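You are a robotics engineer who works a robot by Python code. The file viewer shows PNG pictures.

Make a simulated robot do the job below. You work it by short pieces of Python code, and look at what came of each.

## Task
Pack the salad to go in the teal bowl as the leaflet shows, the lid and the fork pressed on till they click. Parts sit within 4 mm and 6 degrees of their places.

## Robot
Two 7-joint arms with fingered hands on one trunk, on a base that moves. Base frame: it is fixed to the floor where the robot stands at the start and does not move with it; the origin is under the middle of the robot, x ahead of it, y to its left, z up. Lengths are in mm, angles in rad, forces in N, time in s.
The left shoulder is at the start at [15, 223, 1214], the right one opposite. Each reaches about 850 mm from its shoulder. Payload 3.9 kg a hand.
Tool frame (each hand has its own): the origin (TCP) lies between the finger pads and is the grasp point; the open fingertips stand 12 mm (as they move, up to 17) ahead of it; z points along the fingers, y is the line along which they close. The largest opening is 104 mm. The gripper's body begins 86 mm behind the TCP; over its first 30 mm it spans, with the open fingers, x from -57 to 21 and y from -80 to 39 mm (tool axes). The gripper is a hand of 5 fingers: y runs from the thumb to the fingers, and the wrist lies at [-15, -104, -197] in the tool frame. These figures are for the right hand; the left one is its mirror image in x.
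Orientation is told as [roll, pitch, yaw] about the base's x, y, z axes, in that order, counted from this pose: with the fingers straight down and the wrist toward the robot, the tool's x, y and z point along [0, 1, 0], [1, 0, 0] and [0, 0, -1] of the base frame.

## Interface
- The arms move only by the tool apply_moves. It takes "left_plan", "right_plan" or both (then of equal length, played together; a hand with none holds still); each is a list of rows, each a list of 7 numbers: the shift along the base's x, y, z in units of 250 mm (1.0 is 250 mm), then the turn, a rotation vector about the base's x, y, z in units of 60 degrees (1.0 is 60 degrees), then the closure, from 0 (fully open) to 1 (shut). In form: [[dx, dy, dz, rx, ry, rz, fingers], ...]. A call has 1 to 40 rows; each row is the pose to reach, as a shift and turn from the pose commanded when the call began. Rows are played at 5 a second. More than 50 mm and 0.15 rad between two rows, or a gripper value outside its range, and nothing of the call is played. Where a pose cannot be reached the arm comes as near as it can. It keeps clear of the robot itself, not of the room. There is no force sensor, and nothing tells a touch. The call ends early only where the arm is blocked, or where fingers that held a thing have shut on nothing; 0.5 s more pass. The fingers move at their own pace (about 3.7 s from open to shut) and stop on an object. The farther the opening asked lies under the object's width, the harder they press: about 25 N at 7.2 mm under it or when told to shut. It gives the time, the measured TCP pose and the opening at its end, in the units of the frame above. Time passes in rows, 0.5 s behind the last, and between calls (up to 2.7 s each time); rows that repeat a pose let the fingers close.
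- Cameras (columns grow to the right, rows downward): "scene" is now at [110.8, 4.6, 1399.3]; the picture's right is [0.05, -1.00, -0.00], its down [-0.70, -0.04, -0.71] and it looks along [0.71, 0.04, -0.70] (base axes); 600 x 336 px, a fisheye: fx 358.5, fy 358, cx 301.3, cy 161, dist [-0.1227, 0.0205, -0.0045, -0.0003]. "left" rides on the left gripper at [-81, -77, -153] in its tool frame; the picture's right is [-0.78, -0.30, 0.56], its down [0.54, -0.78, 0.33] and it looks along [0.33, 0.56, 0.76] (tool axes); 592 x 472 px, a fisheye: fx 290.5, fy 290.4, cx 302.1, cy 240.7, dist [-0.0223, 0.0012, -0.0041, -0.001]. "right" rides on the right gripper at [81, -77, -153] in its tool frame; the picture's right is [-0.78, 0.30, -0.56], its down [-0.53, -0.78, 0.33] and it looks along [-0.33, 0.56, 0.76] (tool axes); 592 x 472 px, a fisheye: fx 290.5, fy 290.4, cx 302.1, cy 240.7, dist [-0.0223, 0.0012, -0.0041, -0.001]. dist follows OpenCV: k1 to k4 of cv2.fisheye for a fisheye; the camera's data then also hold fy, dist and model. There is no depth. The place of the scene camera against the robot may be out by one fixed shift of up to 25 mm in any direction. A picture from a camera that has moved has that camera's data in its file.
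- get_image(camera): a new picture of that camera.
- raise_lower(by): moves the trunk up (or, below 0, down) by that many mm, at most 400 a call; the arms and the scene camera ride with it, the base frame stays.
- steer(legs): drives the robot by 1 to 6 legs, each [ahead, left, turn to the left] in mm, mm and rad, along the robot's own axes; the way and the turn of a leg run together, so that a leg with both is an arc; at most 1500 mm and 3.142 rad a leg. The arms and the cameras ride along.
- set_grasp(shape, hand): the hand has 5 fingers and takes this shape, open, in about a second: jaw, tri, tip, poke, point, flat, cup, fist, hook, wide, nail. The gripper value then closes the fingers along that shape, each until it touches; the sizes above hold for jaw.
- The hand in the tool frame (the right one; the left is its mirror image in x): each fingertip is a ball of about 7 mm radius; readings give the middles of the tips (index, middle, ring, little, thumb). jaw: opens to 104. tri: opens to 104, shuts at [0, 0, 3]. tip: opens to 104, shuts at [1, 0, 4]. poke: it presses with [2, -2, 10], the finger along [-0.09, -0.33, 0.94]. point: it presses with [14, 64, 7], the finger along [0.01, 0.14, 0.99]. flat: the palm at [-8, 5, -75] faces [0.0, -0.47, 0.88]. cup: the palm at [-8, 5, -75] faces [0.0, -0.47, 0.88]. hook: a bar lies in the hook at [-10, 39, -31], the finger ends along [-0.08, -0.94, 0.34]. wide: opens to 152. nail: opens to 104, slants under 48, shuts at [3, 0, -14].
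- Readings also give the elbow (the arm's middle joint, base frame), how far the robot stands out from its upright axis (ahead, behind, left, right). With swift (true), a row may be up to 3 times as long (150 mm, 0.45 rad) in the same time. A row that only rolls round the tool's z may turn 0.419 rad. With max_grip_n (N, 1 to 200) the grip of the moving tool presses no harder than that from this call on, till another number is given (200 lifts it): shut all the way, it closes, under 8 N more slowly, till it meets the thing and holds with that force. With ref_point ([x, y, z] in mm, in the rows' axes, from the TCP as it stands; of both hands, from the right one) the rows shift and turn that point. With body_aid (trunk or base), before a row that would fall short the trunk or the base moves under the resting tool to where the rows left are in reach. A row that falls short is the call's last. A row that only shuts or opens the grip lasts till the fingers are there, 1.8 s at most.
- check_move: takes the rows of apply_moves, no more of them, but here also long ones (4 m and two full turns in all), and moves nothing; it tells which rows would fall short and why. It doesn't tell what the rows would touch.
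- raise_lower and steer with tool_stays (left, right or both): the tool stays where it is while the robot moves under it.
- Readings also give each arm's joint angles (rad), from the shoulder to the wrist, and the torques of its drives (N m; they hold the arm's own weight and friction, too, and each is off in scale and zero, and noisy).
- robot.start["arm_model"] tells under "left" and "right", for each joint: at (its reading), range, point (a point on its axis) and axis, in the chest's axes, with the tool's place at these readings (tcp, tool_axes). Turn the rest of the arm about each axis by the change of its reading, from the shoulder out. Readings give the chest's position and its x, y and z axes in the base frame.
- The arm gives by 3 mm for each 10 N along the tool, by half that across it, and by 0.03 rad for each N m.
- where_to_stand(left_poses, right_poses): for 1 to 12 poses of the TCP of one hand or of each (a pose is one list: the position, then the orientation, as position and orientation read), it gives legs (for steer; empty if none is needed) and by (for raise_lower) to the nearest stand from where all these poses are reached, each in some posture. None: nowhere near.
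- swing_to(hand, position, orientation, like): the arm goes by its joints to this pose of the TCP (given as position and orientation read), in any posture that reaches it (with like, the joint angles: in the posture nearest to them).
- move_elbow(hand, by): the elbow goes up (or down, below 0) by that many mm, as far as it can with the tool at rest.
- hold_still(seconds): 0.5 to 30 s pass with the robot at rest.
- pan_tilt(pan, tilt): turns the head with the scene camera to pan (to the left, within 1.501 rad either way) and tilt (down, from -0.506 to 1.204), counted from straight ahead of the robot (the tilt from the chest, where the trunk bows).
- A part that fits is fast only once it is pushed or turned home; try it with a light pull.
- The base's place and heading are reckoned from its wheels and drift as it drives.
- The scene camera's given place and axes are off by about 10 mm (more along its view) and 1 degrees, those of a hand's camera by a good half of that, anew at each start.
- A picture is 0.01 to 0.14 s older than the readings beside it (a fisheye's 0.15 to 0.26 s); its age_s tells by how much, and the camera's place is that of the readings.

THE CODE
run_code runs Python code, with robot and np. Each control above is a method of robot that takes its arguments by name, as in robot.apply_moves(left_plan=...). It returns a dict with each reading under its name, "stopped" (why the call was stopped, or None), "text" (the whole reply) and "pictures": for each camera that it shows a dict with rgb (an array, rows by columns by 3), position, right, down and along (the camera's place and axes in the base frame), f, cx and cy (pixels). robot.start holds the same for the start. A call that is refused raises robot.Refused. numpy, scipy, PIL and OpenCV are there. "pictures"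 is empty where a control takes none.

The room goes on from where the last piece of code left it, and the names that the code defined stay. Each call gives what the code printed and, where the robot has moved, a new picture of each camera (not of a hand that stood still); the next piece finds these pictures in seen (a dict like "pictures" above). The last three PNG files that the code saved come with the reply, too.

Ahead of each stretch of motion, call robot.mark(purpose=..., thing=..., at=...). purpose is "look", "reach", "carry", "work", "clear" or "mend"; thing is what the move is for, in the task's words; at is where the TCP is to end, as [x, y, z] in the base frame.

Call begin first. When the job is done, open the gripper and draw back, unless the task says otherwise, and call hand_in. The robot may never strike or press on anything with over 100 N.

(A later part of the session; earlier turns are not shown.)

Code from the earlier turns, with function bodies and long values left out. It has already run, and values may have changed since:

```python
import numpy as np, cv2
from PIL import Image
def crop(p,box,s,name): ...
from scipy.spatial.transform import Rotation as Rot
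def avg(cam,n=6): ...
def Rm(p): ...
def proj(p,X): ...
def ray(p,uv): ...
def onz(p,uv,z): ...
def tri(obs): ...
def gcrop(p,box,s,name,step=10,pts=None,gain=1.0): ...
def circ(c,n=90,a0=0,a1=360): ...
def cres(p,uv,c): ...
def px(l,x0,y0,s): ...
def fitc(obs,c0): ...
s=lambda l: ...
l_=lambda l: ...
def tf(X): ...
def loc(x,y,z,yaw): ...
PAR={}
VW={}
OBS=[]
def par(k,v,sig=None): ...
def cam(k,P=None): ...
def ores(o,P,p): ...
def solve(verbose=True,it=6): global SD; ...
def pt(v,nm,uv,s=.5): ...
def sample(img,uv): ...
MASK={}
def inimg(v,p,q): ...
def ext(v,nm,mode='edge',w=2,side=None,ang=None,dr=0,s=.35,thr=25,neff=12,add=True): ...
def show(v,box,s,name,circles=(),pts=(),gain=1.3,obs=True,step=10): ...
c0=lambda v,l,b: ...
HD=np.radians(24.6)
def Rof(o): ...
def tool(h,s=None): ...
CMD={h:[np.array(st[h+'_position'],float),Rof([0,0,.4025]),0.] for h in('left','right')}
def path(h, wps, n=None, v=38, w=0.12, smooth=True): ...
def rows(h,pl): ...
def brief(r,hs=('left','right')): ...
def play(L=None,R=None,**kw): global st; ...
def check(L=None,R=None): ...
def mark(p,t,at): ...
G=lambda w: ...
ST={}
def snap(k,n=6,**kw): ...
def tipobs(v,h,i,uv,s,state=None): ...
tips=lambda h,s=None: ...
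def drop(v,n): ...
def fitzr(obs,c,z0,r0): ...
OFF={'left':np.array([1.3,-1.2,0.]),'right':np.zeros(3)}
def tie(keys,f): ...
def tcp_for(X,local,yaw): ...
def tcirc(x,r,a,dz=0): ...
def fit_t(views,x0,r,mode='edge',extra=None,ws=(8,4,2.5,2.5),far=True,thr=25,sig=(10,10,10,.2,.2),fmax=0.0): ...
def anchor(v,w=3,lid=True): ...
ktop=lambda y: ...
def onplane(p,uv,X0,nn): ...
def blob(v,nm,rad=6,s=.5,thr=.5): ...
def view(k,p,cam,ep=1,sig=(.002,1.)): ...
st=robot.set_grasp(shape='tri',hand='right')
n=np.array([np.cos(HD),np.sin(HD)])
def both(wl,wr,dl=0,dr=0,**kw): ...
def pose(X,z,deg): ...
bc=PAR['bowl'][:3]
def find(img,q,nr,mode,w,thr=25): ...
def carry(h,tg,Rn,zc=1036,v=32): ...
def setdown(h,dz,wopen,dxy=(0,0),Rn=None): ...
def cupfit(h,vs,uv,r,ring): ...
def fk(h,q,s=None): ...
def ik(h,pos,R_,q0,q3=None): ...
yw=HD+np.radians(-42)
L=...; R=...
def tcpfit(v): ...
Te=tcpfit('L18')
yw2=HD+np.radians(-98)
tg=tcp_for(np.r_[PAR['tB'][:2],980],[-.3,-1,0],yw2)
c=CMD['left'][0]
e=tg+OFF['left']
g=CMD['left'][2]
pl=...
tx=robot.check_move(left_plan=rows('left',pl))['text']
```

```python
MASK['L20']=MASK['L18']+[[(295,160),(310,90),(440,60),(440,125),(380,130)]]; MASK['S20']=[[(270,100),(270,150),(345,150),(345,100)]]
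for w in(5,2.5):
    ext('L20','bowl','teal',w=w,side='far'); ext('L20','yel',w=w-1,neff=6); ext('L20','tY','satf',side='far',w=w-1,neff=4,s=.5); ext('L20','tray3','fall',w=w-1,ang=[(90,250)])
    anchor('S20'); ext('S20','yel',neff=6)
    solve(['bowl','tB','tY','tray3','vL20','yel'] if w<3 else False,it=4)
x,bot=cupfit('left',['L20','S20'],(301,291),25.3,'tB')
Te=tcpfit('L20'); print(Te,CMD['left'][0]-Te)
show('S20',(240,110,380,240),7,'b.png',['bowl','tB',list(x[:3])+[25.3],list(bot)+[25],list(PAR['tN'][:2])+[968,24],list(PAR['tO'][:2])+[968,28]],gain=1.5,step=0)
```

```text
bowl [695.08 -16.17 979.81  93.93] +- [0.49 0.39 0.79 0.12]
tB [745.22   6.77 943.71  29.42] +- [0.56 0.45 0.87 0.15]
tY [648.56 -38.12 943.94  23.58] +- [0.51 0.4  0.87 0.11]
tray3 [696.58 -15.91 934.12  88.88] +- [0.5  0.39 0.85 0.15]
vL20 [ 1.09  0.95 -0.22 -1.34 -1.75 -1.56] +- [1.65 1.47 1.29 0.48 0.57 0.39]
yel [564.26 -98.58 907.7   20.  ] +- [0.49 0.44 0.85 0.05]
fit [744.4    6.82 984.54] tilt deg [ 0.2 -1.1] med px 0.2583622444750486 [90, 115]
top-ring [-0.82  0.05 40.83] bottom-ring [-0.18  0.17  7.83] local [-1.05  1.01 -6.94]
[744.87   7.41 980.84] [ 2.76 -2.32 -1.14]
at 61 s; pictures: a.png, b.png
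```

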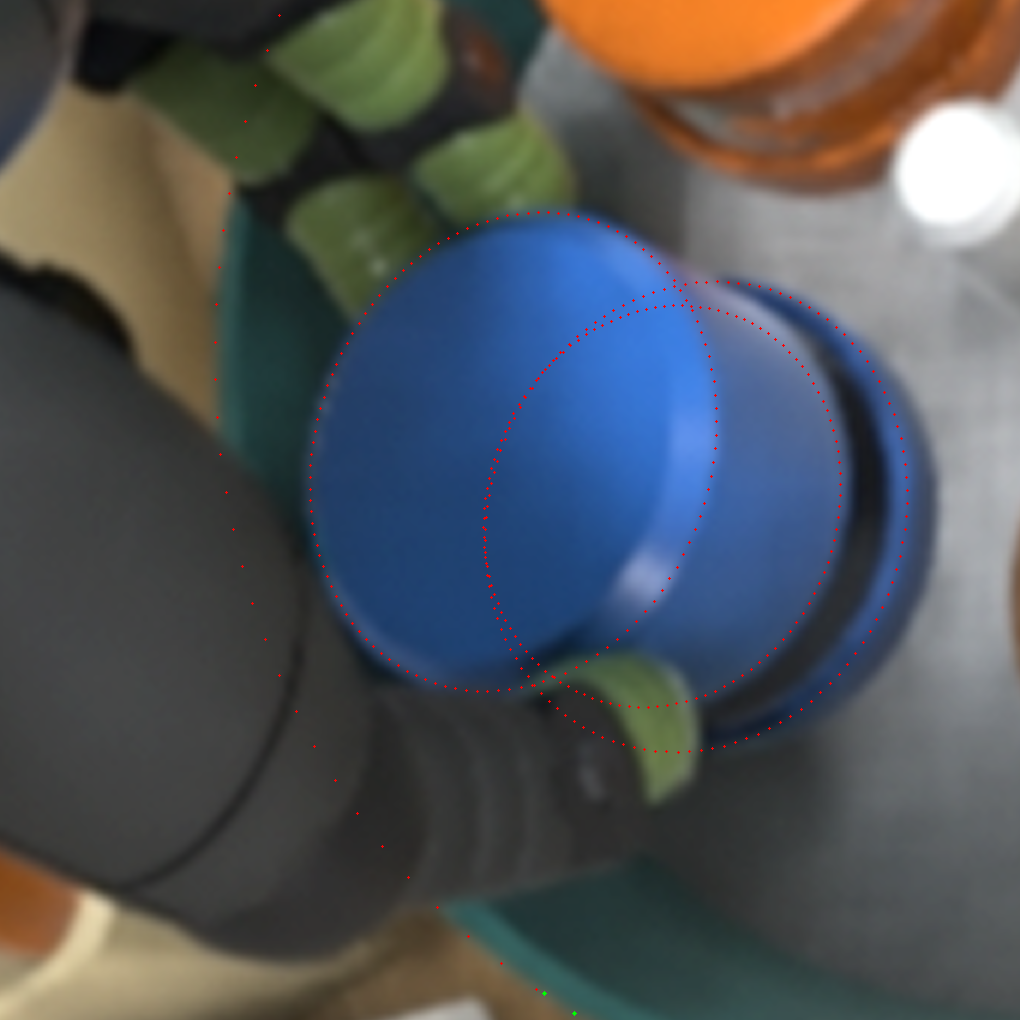

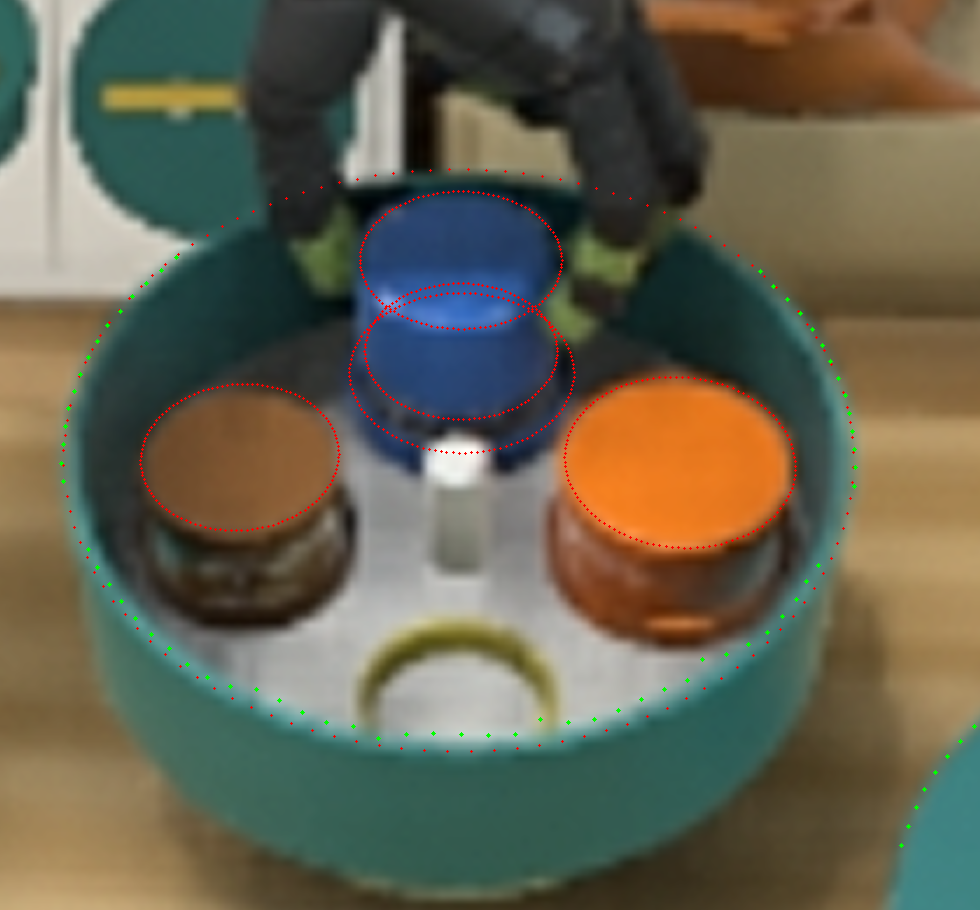

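```python
OBS[:]=[o for o in OBS if not(o['n']=='bowl' and o.get('side')=='near' and o['v'] in('S11','S13','S20','L11','L13','L16','L17'))]
OFF['left']=CMD['left'][0]-Te
mark('carry','blue cup',Te-[0,0,18])
r=setdown('left',18,55,(.5,.4))
snap('L21',4);snap('S21',4); MASK['L21']=MASK['L20']; MASK['S21']=MASK['S20']
for w in(5,2.5):
    ext('L21','bowl','teal',w=w,side='far'); ext('L21','yel',w=w-1,neff=6); ext('L21','tY','satf',side='far',w=w-1,neff=4,s=.5); ext('L21','tray3','fall',w=w-1,ang=[(90,250)])
    ext('S21','bowl','teal',side='far'); ext('S21','lid','teal',side='far'); ext('S21','yel',neff=6)
    solve(['bowl','tY','tray3','vL21','yel'] if w<3 else False,it=3)
show('L21',(215,140,480,390),4,'a.png',['bowl',list(PAR['tB'][:2])+[966,25.3],list(PAR['tN'][:2])+[967.5,24],list(PAR['tO'][:2])+[967.5,28]],gain=1.4,step=0)
```

```text
t 63.6 stopped: None
left [746.9, 6.7, 963.4] [0.0, 0.001, -1.277] w 54.6 cmd [748.13   5.49 961.7 ] 
  tips [[-9.2, 33.3, 3.6], [7.7, 34.7, 4.5], [25.3, -6.8, -56.6], [36.3, -7.3, -64.3], [-0.6, -34.9, 3.8]] 
  q [1.344, 0.265, -1.222, 0.932, 1.787, -1.342, -1.11] tau [19.83, 0.0, 5.53, 1.17, 0.56, 0.37, 0.07] elbow [428.0, 157.0, 1145.4]
chest [220.1, -248.9, 1213.1]
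bowl [695.12 -16.15 979.65  93.98] +- [0.46 0.36 0.78 0.12]
tY [648.68 -38.1  943.9   23.53] +- [0.46 0.38 0.84 0.1 ]
tray3 [696.56 -15.91 934.06  88.87] +- [0.47 0.37 0.82 0.14]
vL21 [-0.13  1.85  1.26  0.2   0.2   0.48] +- [1.6  1.43 1.24 0.45 0.53 0.36]
yel [564.31 -98.47 907.83  19.98] +- [0.46 0.41 0.83 0.05]
at 64 s; pictures: scene, left, a.png
```

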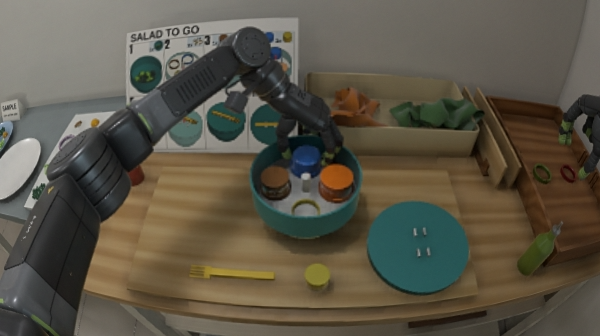

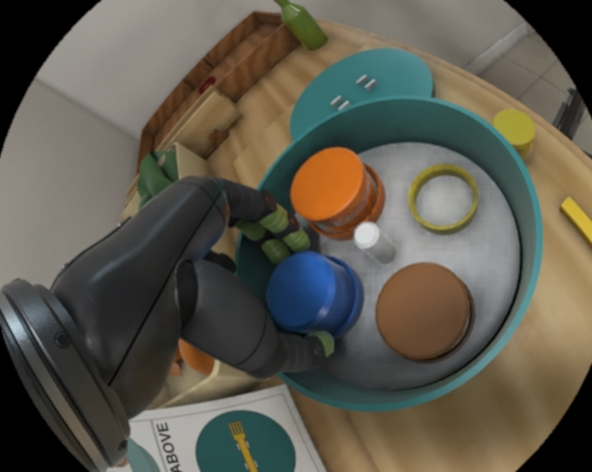

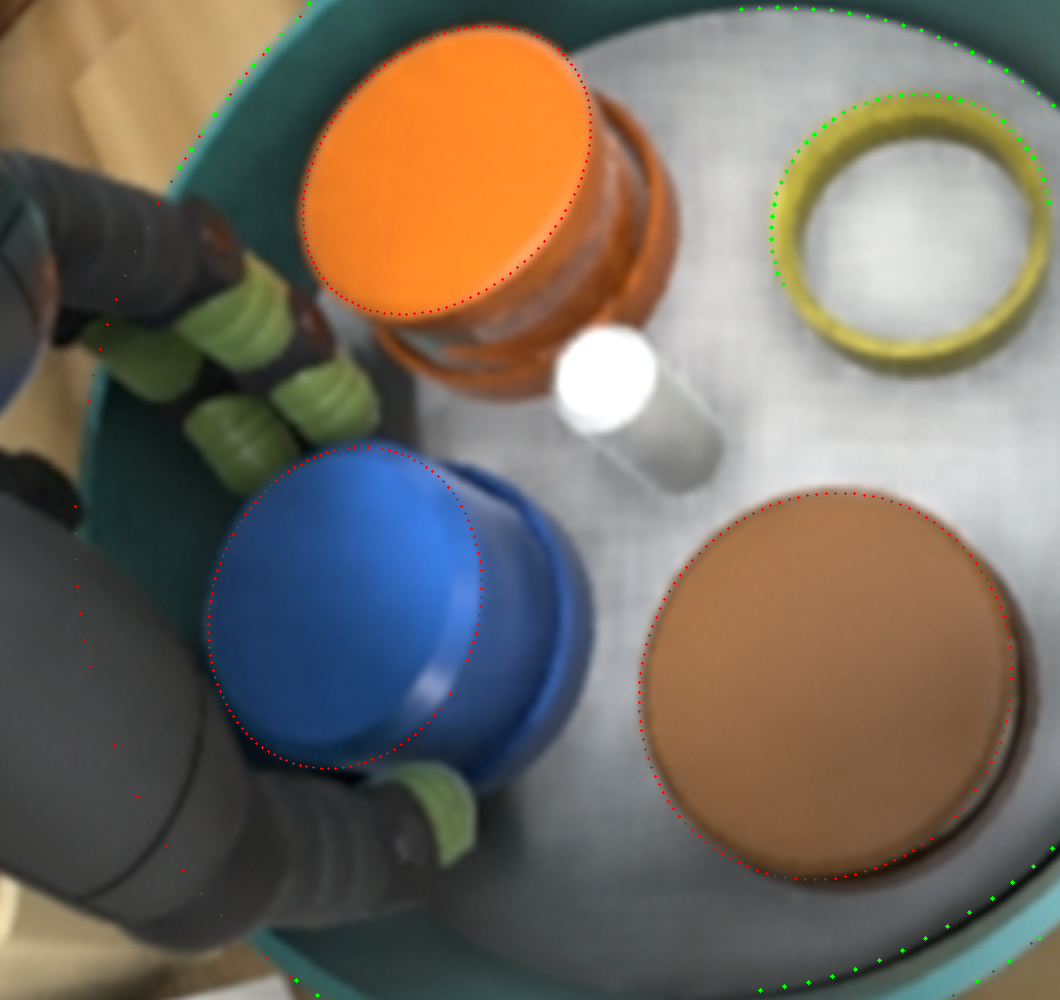

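```python
OFF['left']=np.array([1.8,-1.,-.5]); yw=HD+np.radians(-112)
tg=tcp_for(PAR['yel'],[0,-1.,-4.5],yw); mark('reach','yellow cup',tg)
c=CMD['left'][0]; e=tg+OFF['left']
pl=path('left',[(np.r_[c[:2],1022],yw2,G(55),24),(np.r_[e[:2]-8*n,1015],yw,G(58)),(np.r_[e[:2]-2*n,940],yw,G(58),28),(e,yw,G(58),22)],v=36)
print(np.array([[np.hypot(*(p[0]-bc)[:2]),p[0][2]-12-981] for p in pl]).T.round())
tx=robot.check_move(left_plan=rows('left',pl))['text']; print(tx)
if tx.startswith('every'):
    r=play(L=pl); snap('L22',4);snap('S22',4); show('L22',(210,200,390,380),5,'a.png',['yel'],tips('left'),gain=1.3)
```

```text
[[ 59.  59.  52.  34.   8.  34.  68. 103. 134. 153. 158. 156. 154. 153. 153.]
 [-22.  -3.  15.  26.  27.  26.  25.  24.  20.   8. -14. -40. -64. -82. -90.]]
every row is in reach
left fingertips at the last pose, as now bent (base frame): [[557.0, -134.0, 899.0], [574.0, -134.0, 899.0], [589.0, -92.0, 960.0], [600.0, -90.0, 967.0], [563.0, -65.0, 900.0]]
t 67.0 stopped: None
left [564.5, -99.5, 905.1] [-0.001, 0.006, -1.529] w 57.1 cmd [ 566.16 -100.47  902.83] 
  tips [[-8.6, 36.6, 4.2], [7.7, 34.7, 4.5], [24.5, -6.7, -54.2], [36.9, -7.9, -61.1], [-0.6, -37.1, 2.3]] 
  q [1.136, 0.529, -1.351, 1.803, 1.632, -1.164, -0.789] tau [15.1, 0.71, 7.04, 1.38, 0.47, 0.67, -0.05] elbow [353.3, 213.1, 1090.8]
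chest [218.8, -250.3, 1213.0]
at 67 s; pictures: scene, left, a.png
```

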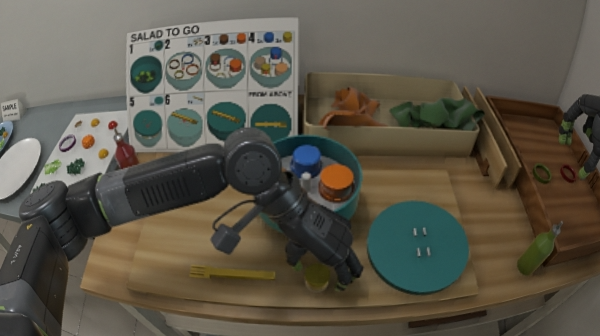

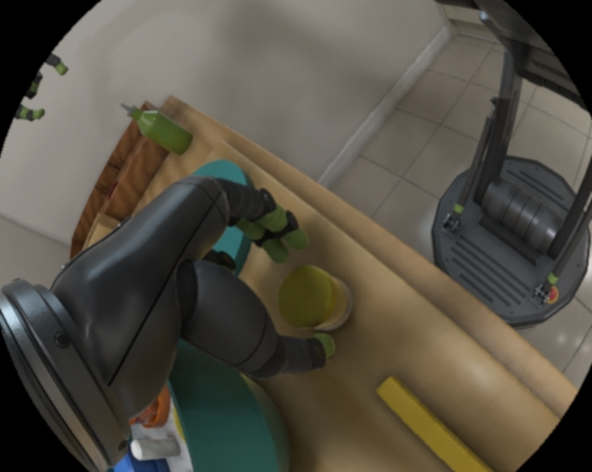

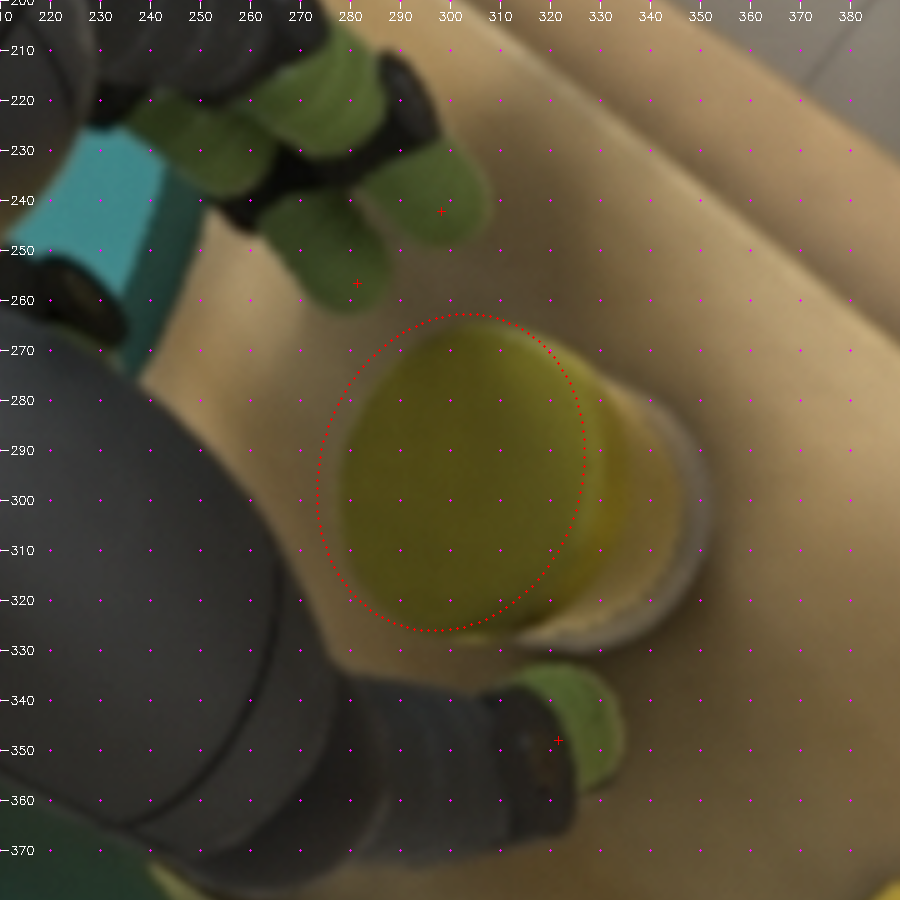

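```python
def camlocal(h):
    c=h[0].upper(); ks=[k for k in ST if k[0]==c]
    p=dict(VW[ks[-1]]['p']); pos=np.mean([(VW[k]['p']['position']-tool(h,ST[k])[0])@tool(h,ST[k])[1] for k in ks],0)
    R=np.mean([Rm(VW[k]['p'])@tool(h,ST[k])[1] for k in ks],0); U,_,Vt=np.linalg.svd(R); R=U@Vt; d=PAR['c'+c]
    p['position']=pos+d[3:]@R; p['right'],p['down'],p['along']=Rot.from_rotvec(d[:3]).as_matrix().T@R; return p
lc=onz(camlocal('left'),(304,296),-3.3)[0]; print(lc)
T,Rr=tool('left'); c=CMD['left'][0]+Rr@np.clip(lc-[0,-1,-4.5],-3,3)
r=play(L=[(c,CMD['left'][1],G(52)),(c,CMD['left'][1],G(30))])
if r['left_gripper_width']>32 and not r['stopped']:
    yw2=HD+np.radians(-86)
    tg=tcp_for(np.r_[PAR['tY'][:2],980],[-.3,-.5,0],yw2); mark('carry','yellow cup',tg-[0,0,18])
    e=tg+OFF['left']; g=CMD['left'][2]
    pl=path('left',[(np.r_[c[:2]-3*n,1034],yw,g),(np.r_[e[:2],1038],yw2,g),(e,yw2,g,20)],v=32,w=.13)
    print(np.array([[np.hypot(*(p[0]-bc)[:2]),p[0][2]-29-981] for p in pl]).T.round())
    r=play(L=pl); snap('L23');snap('S23');snap('R23')
```

```text
[-3.14 -5.73 -3.3 ]
t 68.9 stopped: None
left [560.9, -97.2, 903.7] [-0.001, 0.006, -1.529] w 33.3 cmd [563.03 -97.59 901.65] 
  tips [[-8.6, 22.3, 4.5], [8.5, 25.3, 4.5], [24.3, -6.6, -60.6], [36.7, -7.3, -67.5], [-0.4, -25.2, 2.6]] 
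  q [1.131, 0.541, -1.349, 1.815, 1.63, -1.162, -0.791] tau [15.29, 0.16, 6.71, 1.51, 0.44, 0.45, 0.06] elbow [354.1, 214.9, 1089.3]
chest [218.8, -250.3, 1213.1]
[[154. 155. 155. 156. 150. 133. 107.  79.  60.  50.  49.  49.  49.]
 [-97. -73. -43. -14.   9.  22.  26.  26.  21.   9.  -8. -23. -30.]]
t 72.0 stopped: None
left [648.5, -40.3, 980.8] [0.0, 0.003, -1.072] w 33.3 cmd [650.98 -39.4  979.5 ] 
  tips [[-8.6, 22.3, 4.5], [8.5, 25.3, 4.5], [25.4, -5.7, -64.8], [36.7, -5.6, -69.4], [-0.4, -25.2, 2.6]] 
  q [1.293, 0.56, -1.271, 1.672, 1.604, -1.143, -0.457] tau [17.09, 0.63, 7.45, 1.08, 0.25, 0.78, 0.03] elbow [358.7, 223.0, 1134.5]
chest [220.2, -249.9, 1212.5]
at 72 s; pictures: scene, left
```

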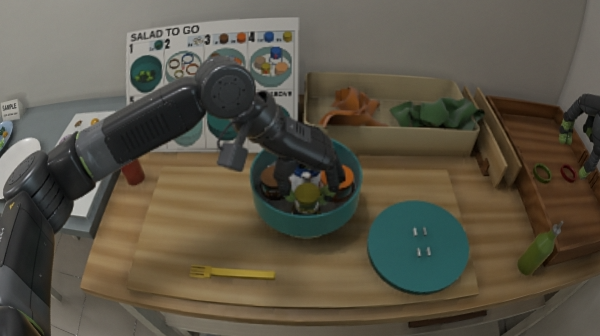

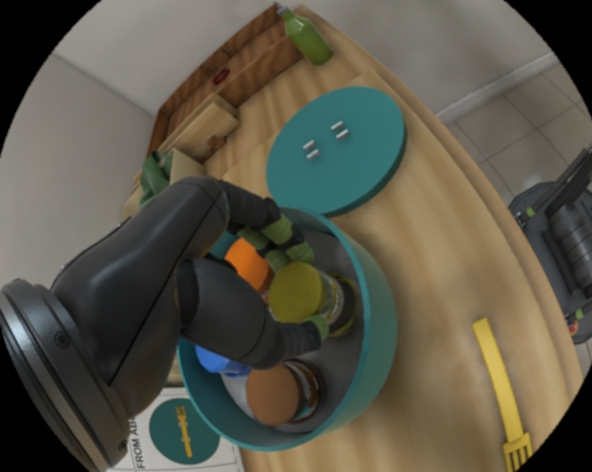

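```python
MASK['L23']=MASK['L18']+[[(270,200),(330,210),(330,225),(270,215)]]; MASK['S23']=[[(230,100),(240,165),(340,170),(335,100)]]
for w in(5,2.5):
    ext('L23','bowl','teal',w=w,side='far'); ext('L23','bowl','fall',w=w-1,side='near',thr=12); ext('L23','lid','teal',side='far',w=w)
    ext('S23','bowl','teal',side='far'); ext('S23','lid','teal',side='far')
    solve(['bowl','tY','vL23'] if w<3 else False,it=3)
x,bot=cupfit('left',['L23','S23'],(296,292),20,'tY')
Te=tcpfit('L23'); print(Te,CMD['left'][0]-Te)
show('L23',(240,220,390,370),7,'a.png',['bowl','tY',list(x[:3])+[20],list(bot)+[19]],gain=2.2,step=0)
show('S23',(260,150,360,240),8,'b.png',['bowl','tY',list(x[:3])+[20],list(bot)+[19]],gain=2,step=0)
```

```text
bowl [695.09 -16.2  979.69  93.98] +- [0.45 0.36 0.77 0.12]
tY [648.64 -38.15 943.93  23.53] +- [0.45 0.37 0.84 0.1 ]
vL23 [ 0.88 -1.54 -1.49 -0.66 -0.09 -1.39] +- [1.25 1.25 1.52 0.42 0.52 0.35]
fit [651.41 -39.13 984.83] tilt deg [ 0.1  -1.08] med px 0.19406275011405955 [98, 134]
top-ring [ 2.77 -0.98 40.9 ] bottom-ring [ 3.39 -0.92  7.91] local [ 3.11  0.35 -4.03]
[648.83 -40.51 981.4 ] [ 2.15  1.11 -1.9 ]
at 72 s; pictures: a.png, b.png
```

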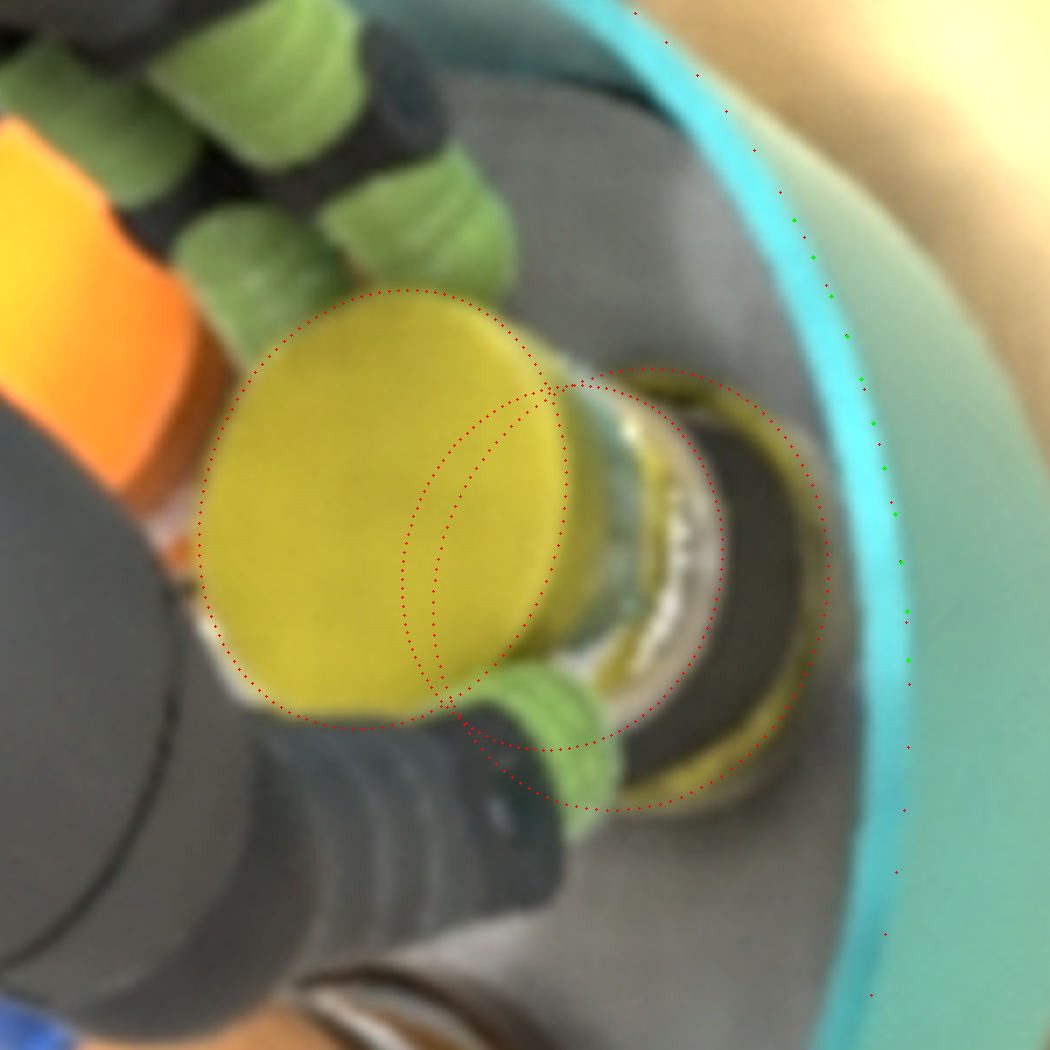

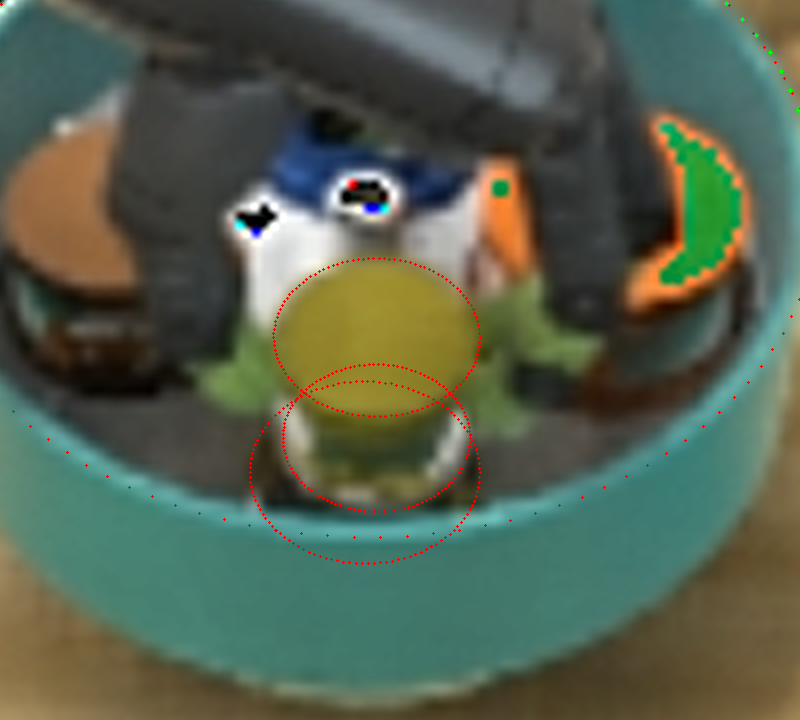

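```python
mark('carry','yellow cup',Te+[-3.3,.9,-17.5])
r=setdown('left',17.7,46,(-3.3,.9))
snap('L24',4);snap('S24',4); MASK['L24']=MASK['L23']; MASK['S24']=MASK['S23']
for w in(5,2.5):
    ext('L24','bowl','teal',w=w,side='far'); ext('L24','bowl','fall',w=w-1,side='near',thr=12); ext('L24','lid','teal',side='far',w=w)
    solve(['bowl','lid','vL24'] if w<3 else False,it=3)
show('L24',(240,220,390,370),6,'a.png',['bowl','tY',list(PAR['tY'][:2])+[967.3,20]],gain=2.2,step=0)
Te=tcpfit('L24'); print(Te,CMD['left'][0]-Te)
```

```text
t 74.6 stopped: None
left [646.4, -37.9, 962.3] [0.0, 0.003, -1.072] w 45.7 cmd [647.68 -38.5  961.8 ] 
  tips [[-8.7, 29.8, 3.9], [8.7, 29.8, 4.3], [24.7, -5.8, -57.2], [36.0, -9.4, -64.3], [-0.2, -31.2, 2.9]] 
  q [1.26, 0.569, -1.279, 1.672, 1.587, -1.122, -0.475] tau [17.11, -0.27, 6.8, 0.85, 0.3, 0.63, 0.0] elbow [357.5, 228.6, 1128.1]
chest [220.2, -249.9, 1212.5]
bowl [695.1  -16.2  979.67  93.98] +- [0.44 0.35 0.76 0.12]
lid [ 701.45 -241.88  887.67   99.  ] +- [0.57 0.47 0.84 0.15]
vL24 [-0.32 -0.42  0.17 -0.34 -0.27 -0.7 ] +- [1.2  1.21 1.56 0.39 0.49 0.34]
[646.58 -37.93 963.33] [ 1.1  -0.57 -1.53]
at 75 s; pictures: scene, left, a.png
```

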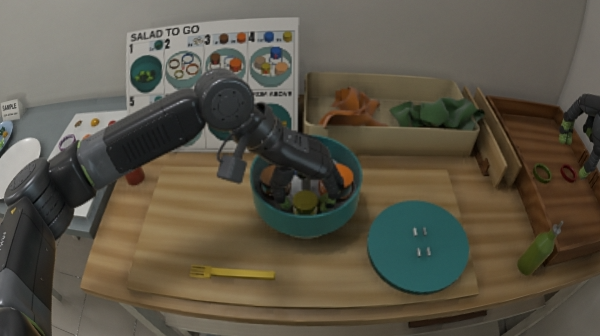

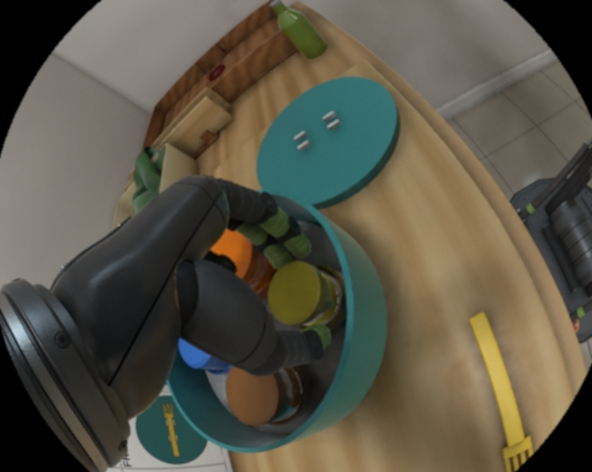

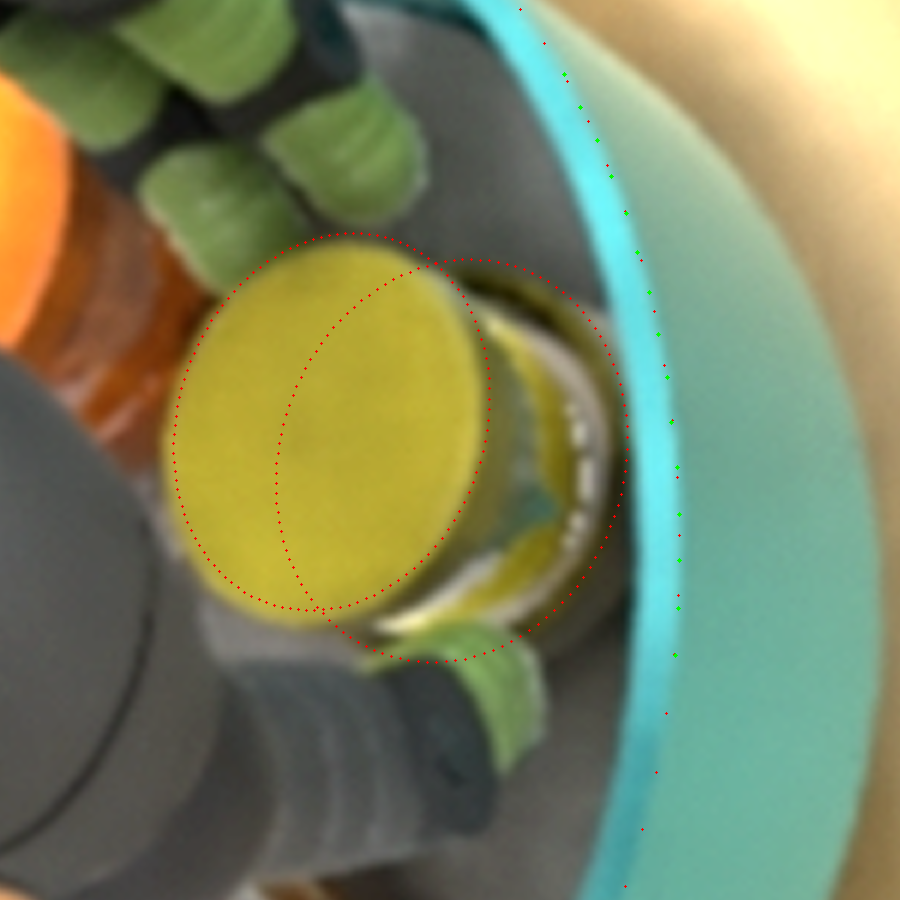

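```python
OFF['left']=np.array([2.,-.5,-1.])
cl=lambda *k:np.mean([PAR[x] for x in k],0)
d=cl('c1','c2')-cl('c3','c4'); LD=np.arctan2(d[1],d[0]); print(np.degrees(LD),np.linalg.norm(d),cl('c1','c2','c3','c4')-PAR['lid'][:3])
yw=LD-np.pi/2
tg=np.r_[cl('c1','c2')[:2],910]; mark('reach','lid',np.r_[tg[:2],897])
c=CMD['left'][0]; e=tg+OFF['left']
pl=path('left',[(np.r_[c[:2],1022],yw2,G(46),24),(np.r_[c[:2]*.35+e[:2]*.65,1015],yw,G(40)),(np.r_[e[:2],960],yw,G(36)),(e,yw,G(36),20)],v=36)
print(np.array([[np.hypot(*(p[0]-bc)[:2]),p[0][2]-12-981] for p in pl]).T.round())
tx=robot.check_move(left_plan=rows('left',pl))['text']; print(tx)
if tx.startswith('every'):
    r=play(L=pl); snap('L25');snap('S25');snap('R25'); show('L25',(240,220,390,370),6,'a.png',[],['c1','c2','c3','c4']+tips('left'),gain=1.5)
    show('S25',(240,110,380,240),6,'b.png',['bowl']+[list(PAR['t'+k][:2])+[967.5,PAR['t'+k][3]-3.6] for k in 'OBNY'],gain=1.4,step=0)
```

```text
24.8285490695352 43.99510390248602 [-0.    0.08  6.69]
[[ 51.  51.  52.  60.  82. 112. 143. 173. 198. 213. 218. 218. 218.]
 [-22.  -2.  16.  26.  26.  24.  16.   2. -19. -40. -60. -76. -84.]]
every row is in reach
left fingertips at the last pose, as now bent (base frame): [[726.0, -263.0, 905.0], [741.0, -256.0, 905.0], [742.0, -216.0, 967.0], [750.0, -209.0, 973.0], [708.0, -204.0, 906.0]]
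t 77.7 stopped: None
left [723.1, -232.0, 908.3] [0.002, 0.004, -1.135] w 36.3 cmd [ 723.41 -233.07  909.  ] 
  tips [[-8.8, 24.7, 4.1], [9.6, 25.6, 4.1], [25.1, -6.9, -54.6], [36.1, -8.0, -62.1], [0.0, -26.1, 3.0]] 
  q [1.243, -0.012, -1.403, 1.208, 1.436, -1.0, -0.421] tau [17.57, -2.41, 6.35, 1.53, 0.16, 0.78, 0.03] elbow [462.0, 72.9, 1106.0]
chest [220.3, -251.9, 1213.0]
at 78 s; pictures: scene, left, a.png, b.png
```

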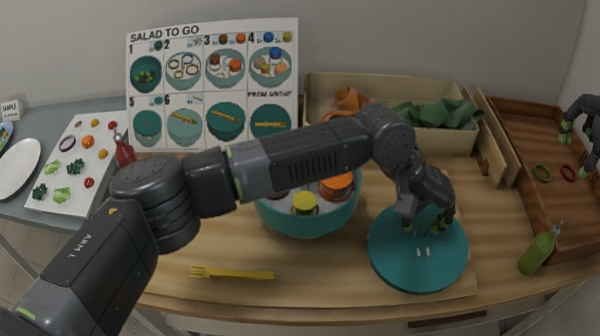

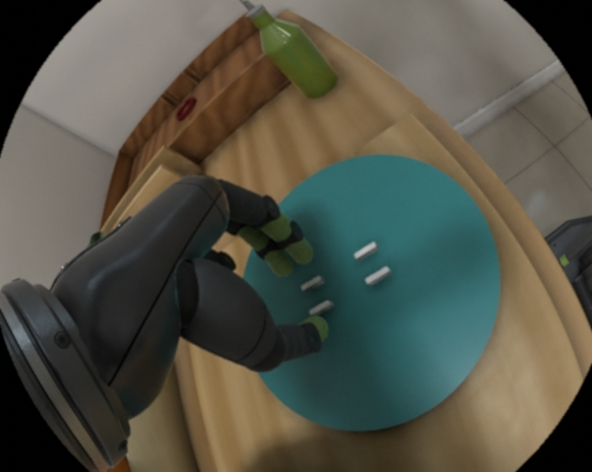

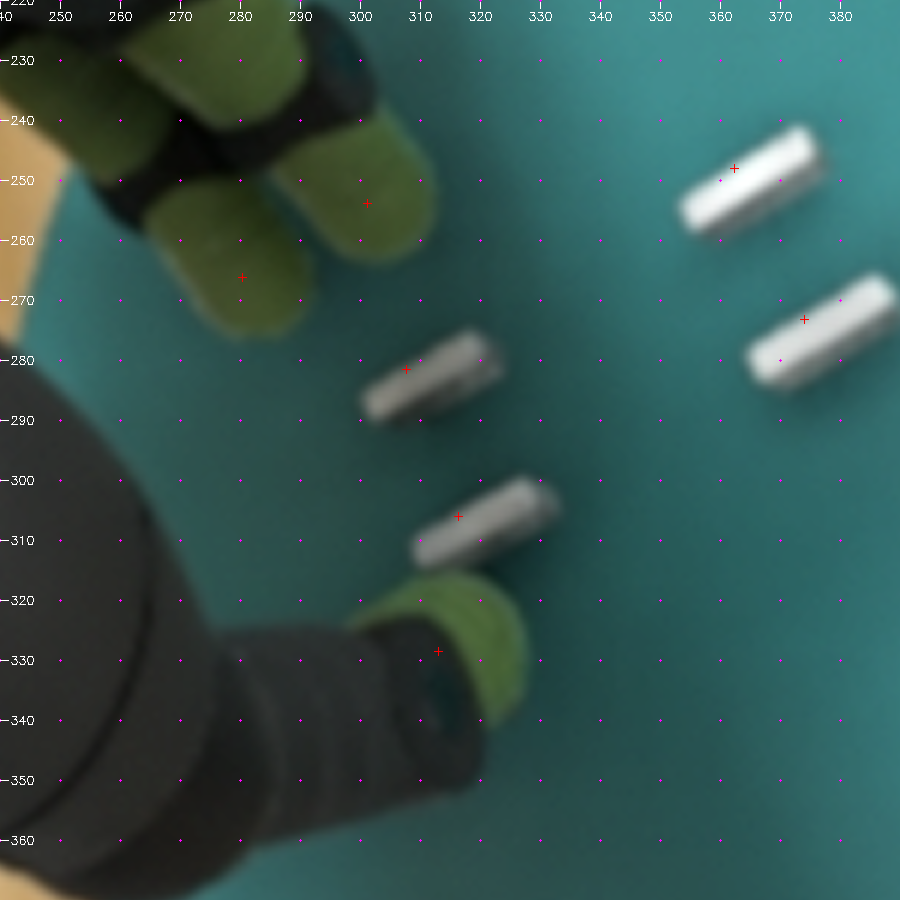

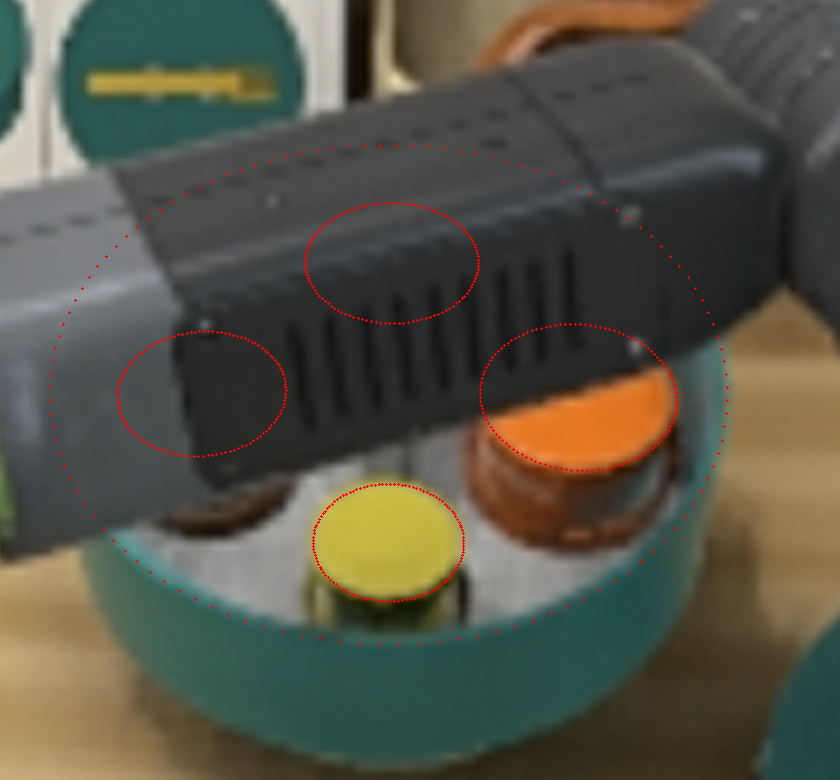

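```python
MASK['L25']=MASK['L18']; b=(240,220,6)
for k,q in dict(c1=(474,524),c2=(424,377),c3=(821,328),c4=(748,179)).items(): pt('L25',k,px(q,*b),.5)
for w in(4,2.5):
    ext('L25','lid','teal',side='far',w=w); solve(['cL','lid','c1','c2','vL25'] if w<3 else False,it=3)
Te=tcpfit('L25'); T,Rr=tool('left'); print(Te,CMD['left'][0]-Te,(cl('c1','c2')-Te)@Rr,(PAR['lid'][:3]-Te)@Rr)
A=np.array([ST[k]['left_fingertips'] for k in('L2','L4','L10','L11','L18','L21','L22','L24','L25')]); print(A.mean(0)[[0,1,4]])
```

```text
cL [-9.95 -5.49 -4.76  0.93  1.29  6.6 ] +- [0.9  0.86 1.09 0.44 0.42 0.71]
lid [ 701.46 -241.78  887.53   98.98] +- [0.55 0.45 0.84 0.14]
c1 [ 717.36 -223.94  894.33] +- [0.57 0.46 0.89]
c2 [ 725.36 -241.18  894.12] +- [0.58 0.48 0.9 ]
vL25 [ 0.84 -0.58 -0.28 -1.43 -1.   -0.9 ] +- [1.71 1.78 1.86 0.51 0.51 0.41]
[ 721.9  -232.19  910.54] [ 1.51 -0.88 -1.54] [-0.68  0.17 16.31] [-22.63   0.15  22.96]
[[ -8.72  30.3    4.13]
 [  8.37  30.44   4.09]
 [  0.03 -31.21   2.89]]
at 78 s; pictures: none, as the robot has not moved
```

```python
c=CMD['left'][0]+Rr@[-.5,0.2,0]; R_=CMD['left'][1]; mark('reach','lid',Te-[0,0,13])
r=play(L=[(c-[0,0,dz],R_,G(30)) for dz in(4,9,12.5,14)]+[(c-[0,0,14],R_,G(14))],max_grip_n=11)
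snap('L26')
pL=camlocal('left')
def gshow(v,pl_,box,s,name,pts,gain=1.5):
    im=gcrop(VW[v]['p'],box,s,None,gain=gain)
    for q in proj(pl_,pts): cv2.drawMarker(im,(int((q[0]-box[0])*s),int((q[1]-box[1])*s)),(255,0,0),0,9,1)
    Image.fromarray(im).save(name)
gshow('L26',pL,(240,220,390,370),6,'a.png',[[x_,y_,4.2] for x_ in(-.2,-44.2) for y_ in(-9.5,9.5)]+list(np.array(st['left_fingertips'])[[0,1,4]]),2.)
```

```text
t 79.9 stopped: None
left [721.7, -232.1, 897.9] [0.002, -0.001, -1.134] w 20.3 cmd [ 723.05 -233.46  895.  ] 
  tips [[-8.9, 15.4, 3.6], [8.1, 15.4, 3.7], [24.4, -7.1, -60.2], [36.1, -7.1, -66.6], [0.8, -15.9, 2.3]] 
  q [1.236, -0.014, -1.429, 1.194, 1.445, -0.969, -0.433] tau [16.29, -2.64, 4.96, 0.65, 0.04, 0.12, 0.01] elbow [460.8, 69.9, 1104.2]
chest [219.8, -252.0, 1213.3]
at 80 s; pictures: scene, left, a.png
```

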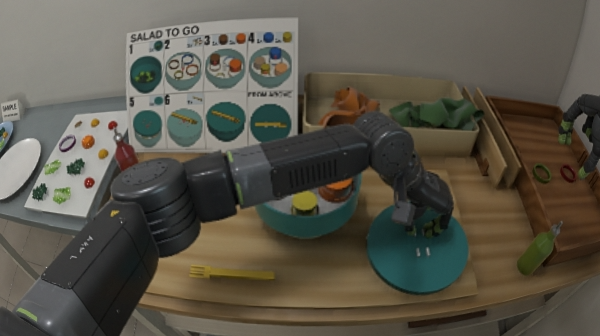

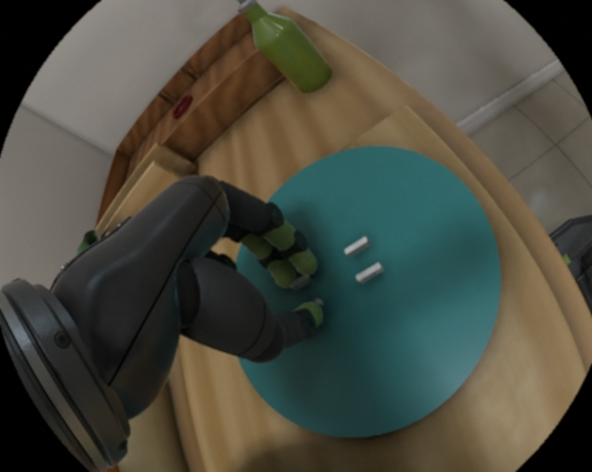

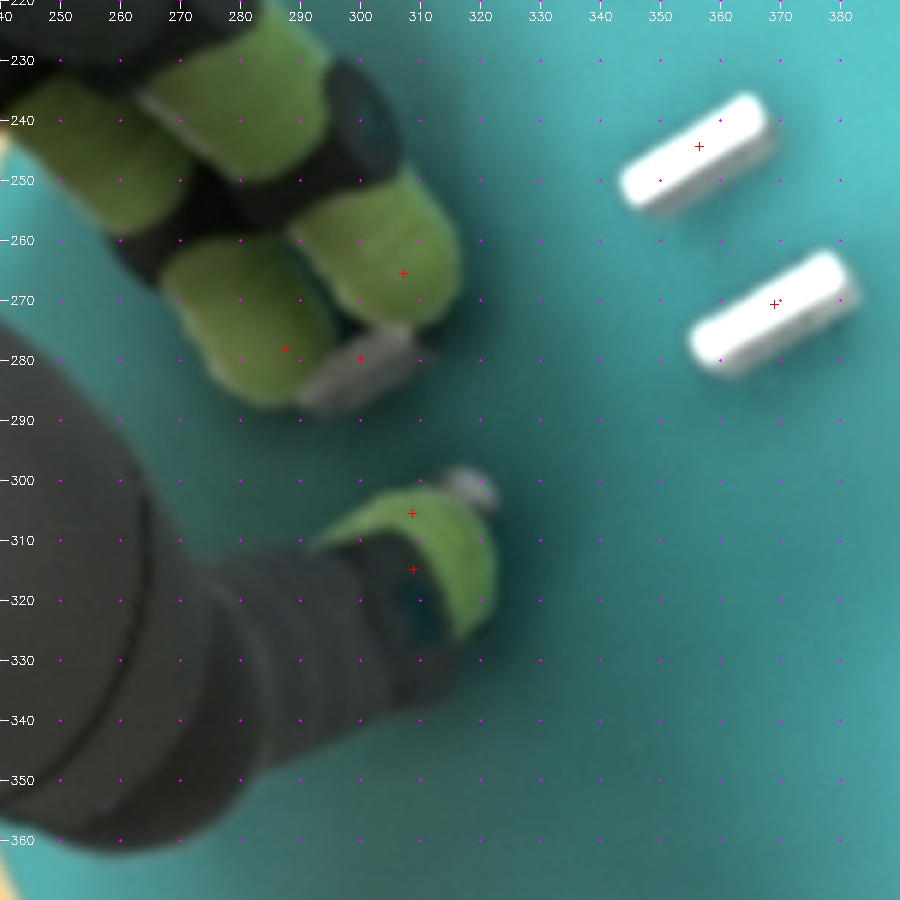

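```python
c=CMD['left'][0]; g=CMD['left'][2]; mark('carry','lid',c+[0,0,16])
r=play(L=[(c+[0,0,dz],R_,g) for dz in(2,6,12,16)])
snap('L27');snap('S27');snap('R27')
mG=[[(0,280),(190,170),(225,177),(283,203),(320,260),(326,322),(300,345),(265,365),(180,335),(100,472),(0,472)]]
MASK['L27']=mG; MASK['S27']=[[(380,100),(390,225),(460,230),(460,100)]]
T,Rr=tool('left')
x=fit_t(['L27','S27','R27'],list(T+Rr@[-22.2,0,11])+[0,0],99,'teal',ws=(10,6,3,2.5)); print((x[:3]-T)@Rr)
gshow('L27',pL,(240,220,390,370),6,'a.png',[[x_,y_,4.2] for x_ in(-.2,-44.2) for y_ in(-9.5,9.5)]+list(np.array(st['left_fingertips'])[[0,1,4]]),2.)
```

```text
t 81.3 stopped: None
left [721.6, -232.7, 912.5] [0.001, 0.001, -1.134] w 15.0 cmd [ 723.05 -233.46  911.  ] 
  tips [[-7.6, 11.3, 3.2], [8.7, 13.5, 4.1], [25.8, -4.2, -63.1], [36.4, -6.2, -70.1], [-1.1, -10.3, 1.1]] 
  q [1.257, -0.009, -1.417, 1.213, 1.449, -0.993, -0.414] tau [17.9, -3.15, 6.74, 1.51, 0.4, 0.7, 0.0] elbow [463.0, 72.0, 1109.7]
chest [220.4, -251.9, 1213.3]
fit [ 703.68 -239.57  895.56] tilt deg [ 2.85 -3.69] med px 0.15615215280307287 [114, 45, 85]
[-19.16  -1.34  16.92]
at 81 s; pictures: scene, left, a.png
```

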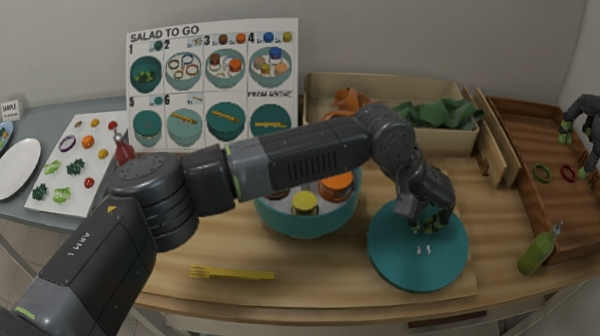

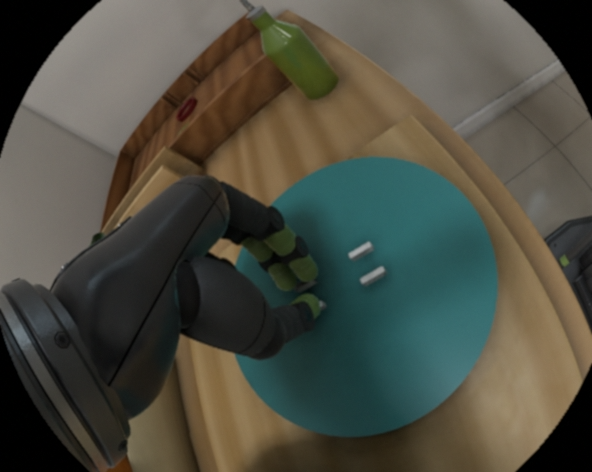

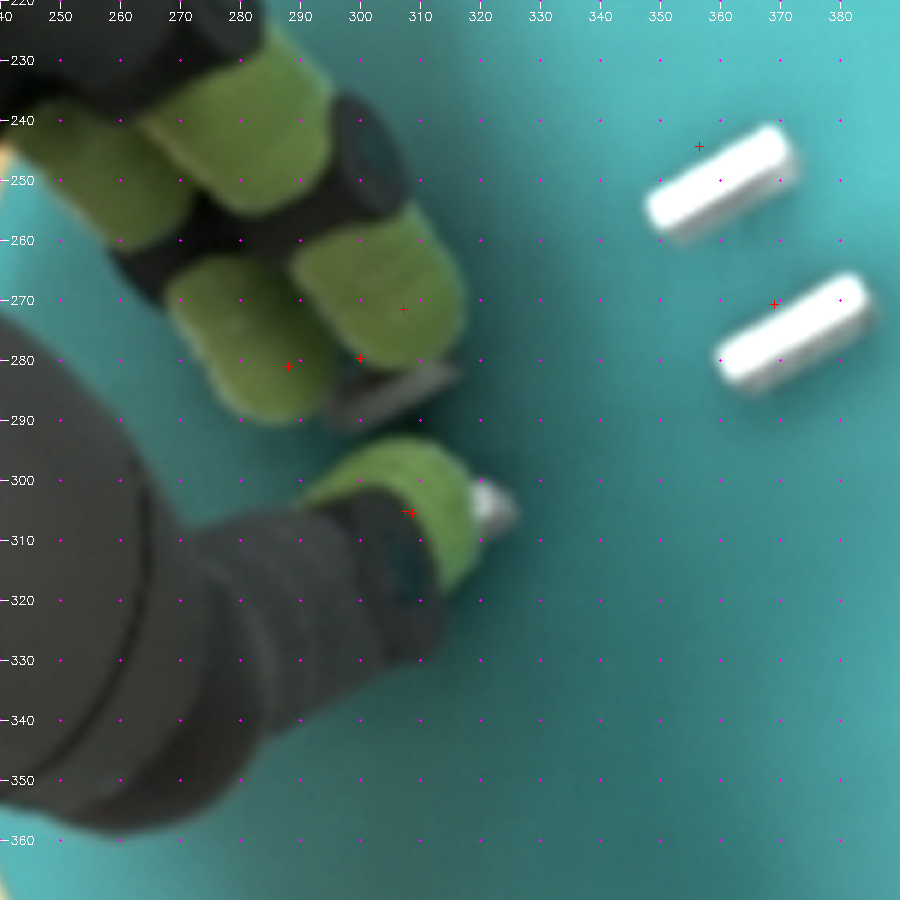

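```python
c=CMD['left'][0]; mark('mend','lid',c+[0,0,4])
r=play(L=[(c+[0,0,dz],R_,g) for dz in(-3,-7,-10)]+[(c+[0,0,-10],R_,G(33))]+[(c+[0,0,dz],R_,G(40)) for dz in(-4,4)])
st=robot.set_grasp(shape='nail',hand='left'); brief(st,['left']); CMD['left'][2]=0.
snap('L28');snap('S28');snap('R28')
```

```text
t 83.5 stopped: None
left [721.7, -232.2, 916.1] [0.002, 0.004, -1.134] w 38.3 cmd [ 723.05 -233.46  915.  ] 
  tips [[-8.1, 27.6, 4.1], [8.4, 26.5, 3.6], [25.3, -7.2, -55.2], [36.4, -7.7, -62.8], [-0.4, -27.4, 2.7]] 
  q [1.26, -0.01, -1.408, 1.215, 1.447, -1.002, -0.41] tau [18.06, -2.14, 7.35, 1.67, 0.36, 0.65, 0.01] elbow [463.2, 69.6, 1113.9]
chest [220.2, -252.0, 1213.3]
t 84.4 stopped: None
left [721.8, -232.0, 915.8] [0.002, 0.004, -1.134] w 92.2 cmd [ 723.05 -233.46  915.  ] 
  tips [[-0.8, 56.7, 1.4], [8.6, -4.5, -45.0], [25.3, -7.2, -55.2], [36.4, -7.7, -62.8], [1.3, -57.8, 1.9]] 
  q [1.258, -0.01, -1.408, 1.215, 1.447, -1.002, -0.41] tau [17.66, -2.91, 6.49, 1.07, 0.27, 0.7, -0.03] elbow [463.2, 69.6, 1113.9]
chest [220.2, -251.9, 1213.3]
at 85 s; pictures: scene, left
```

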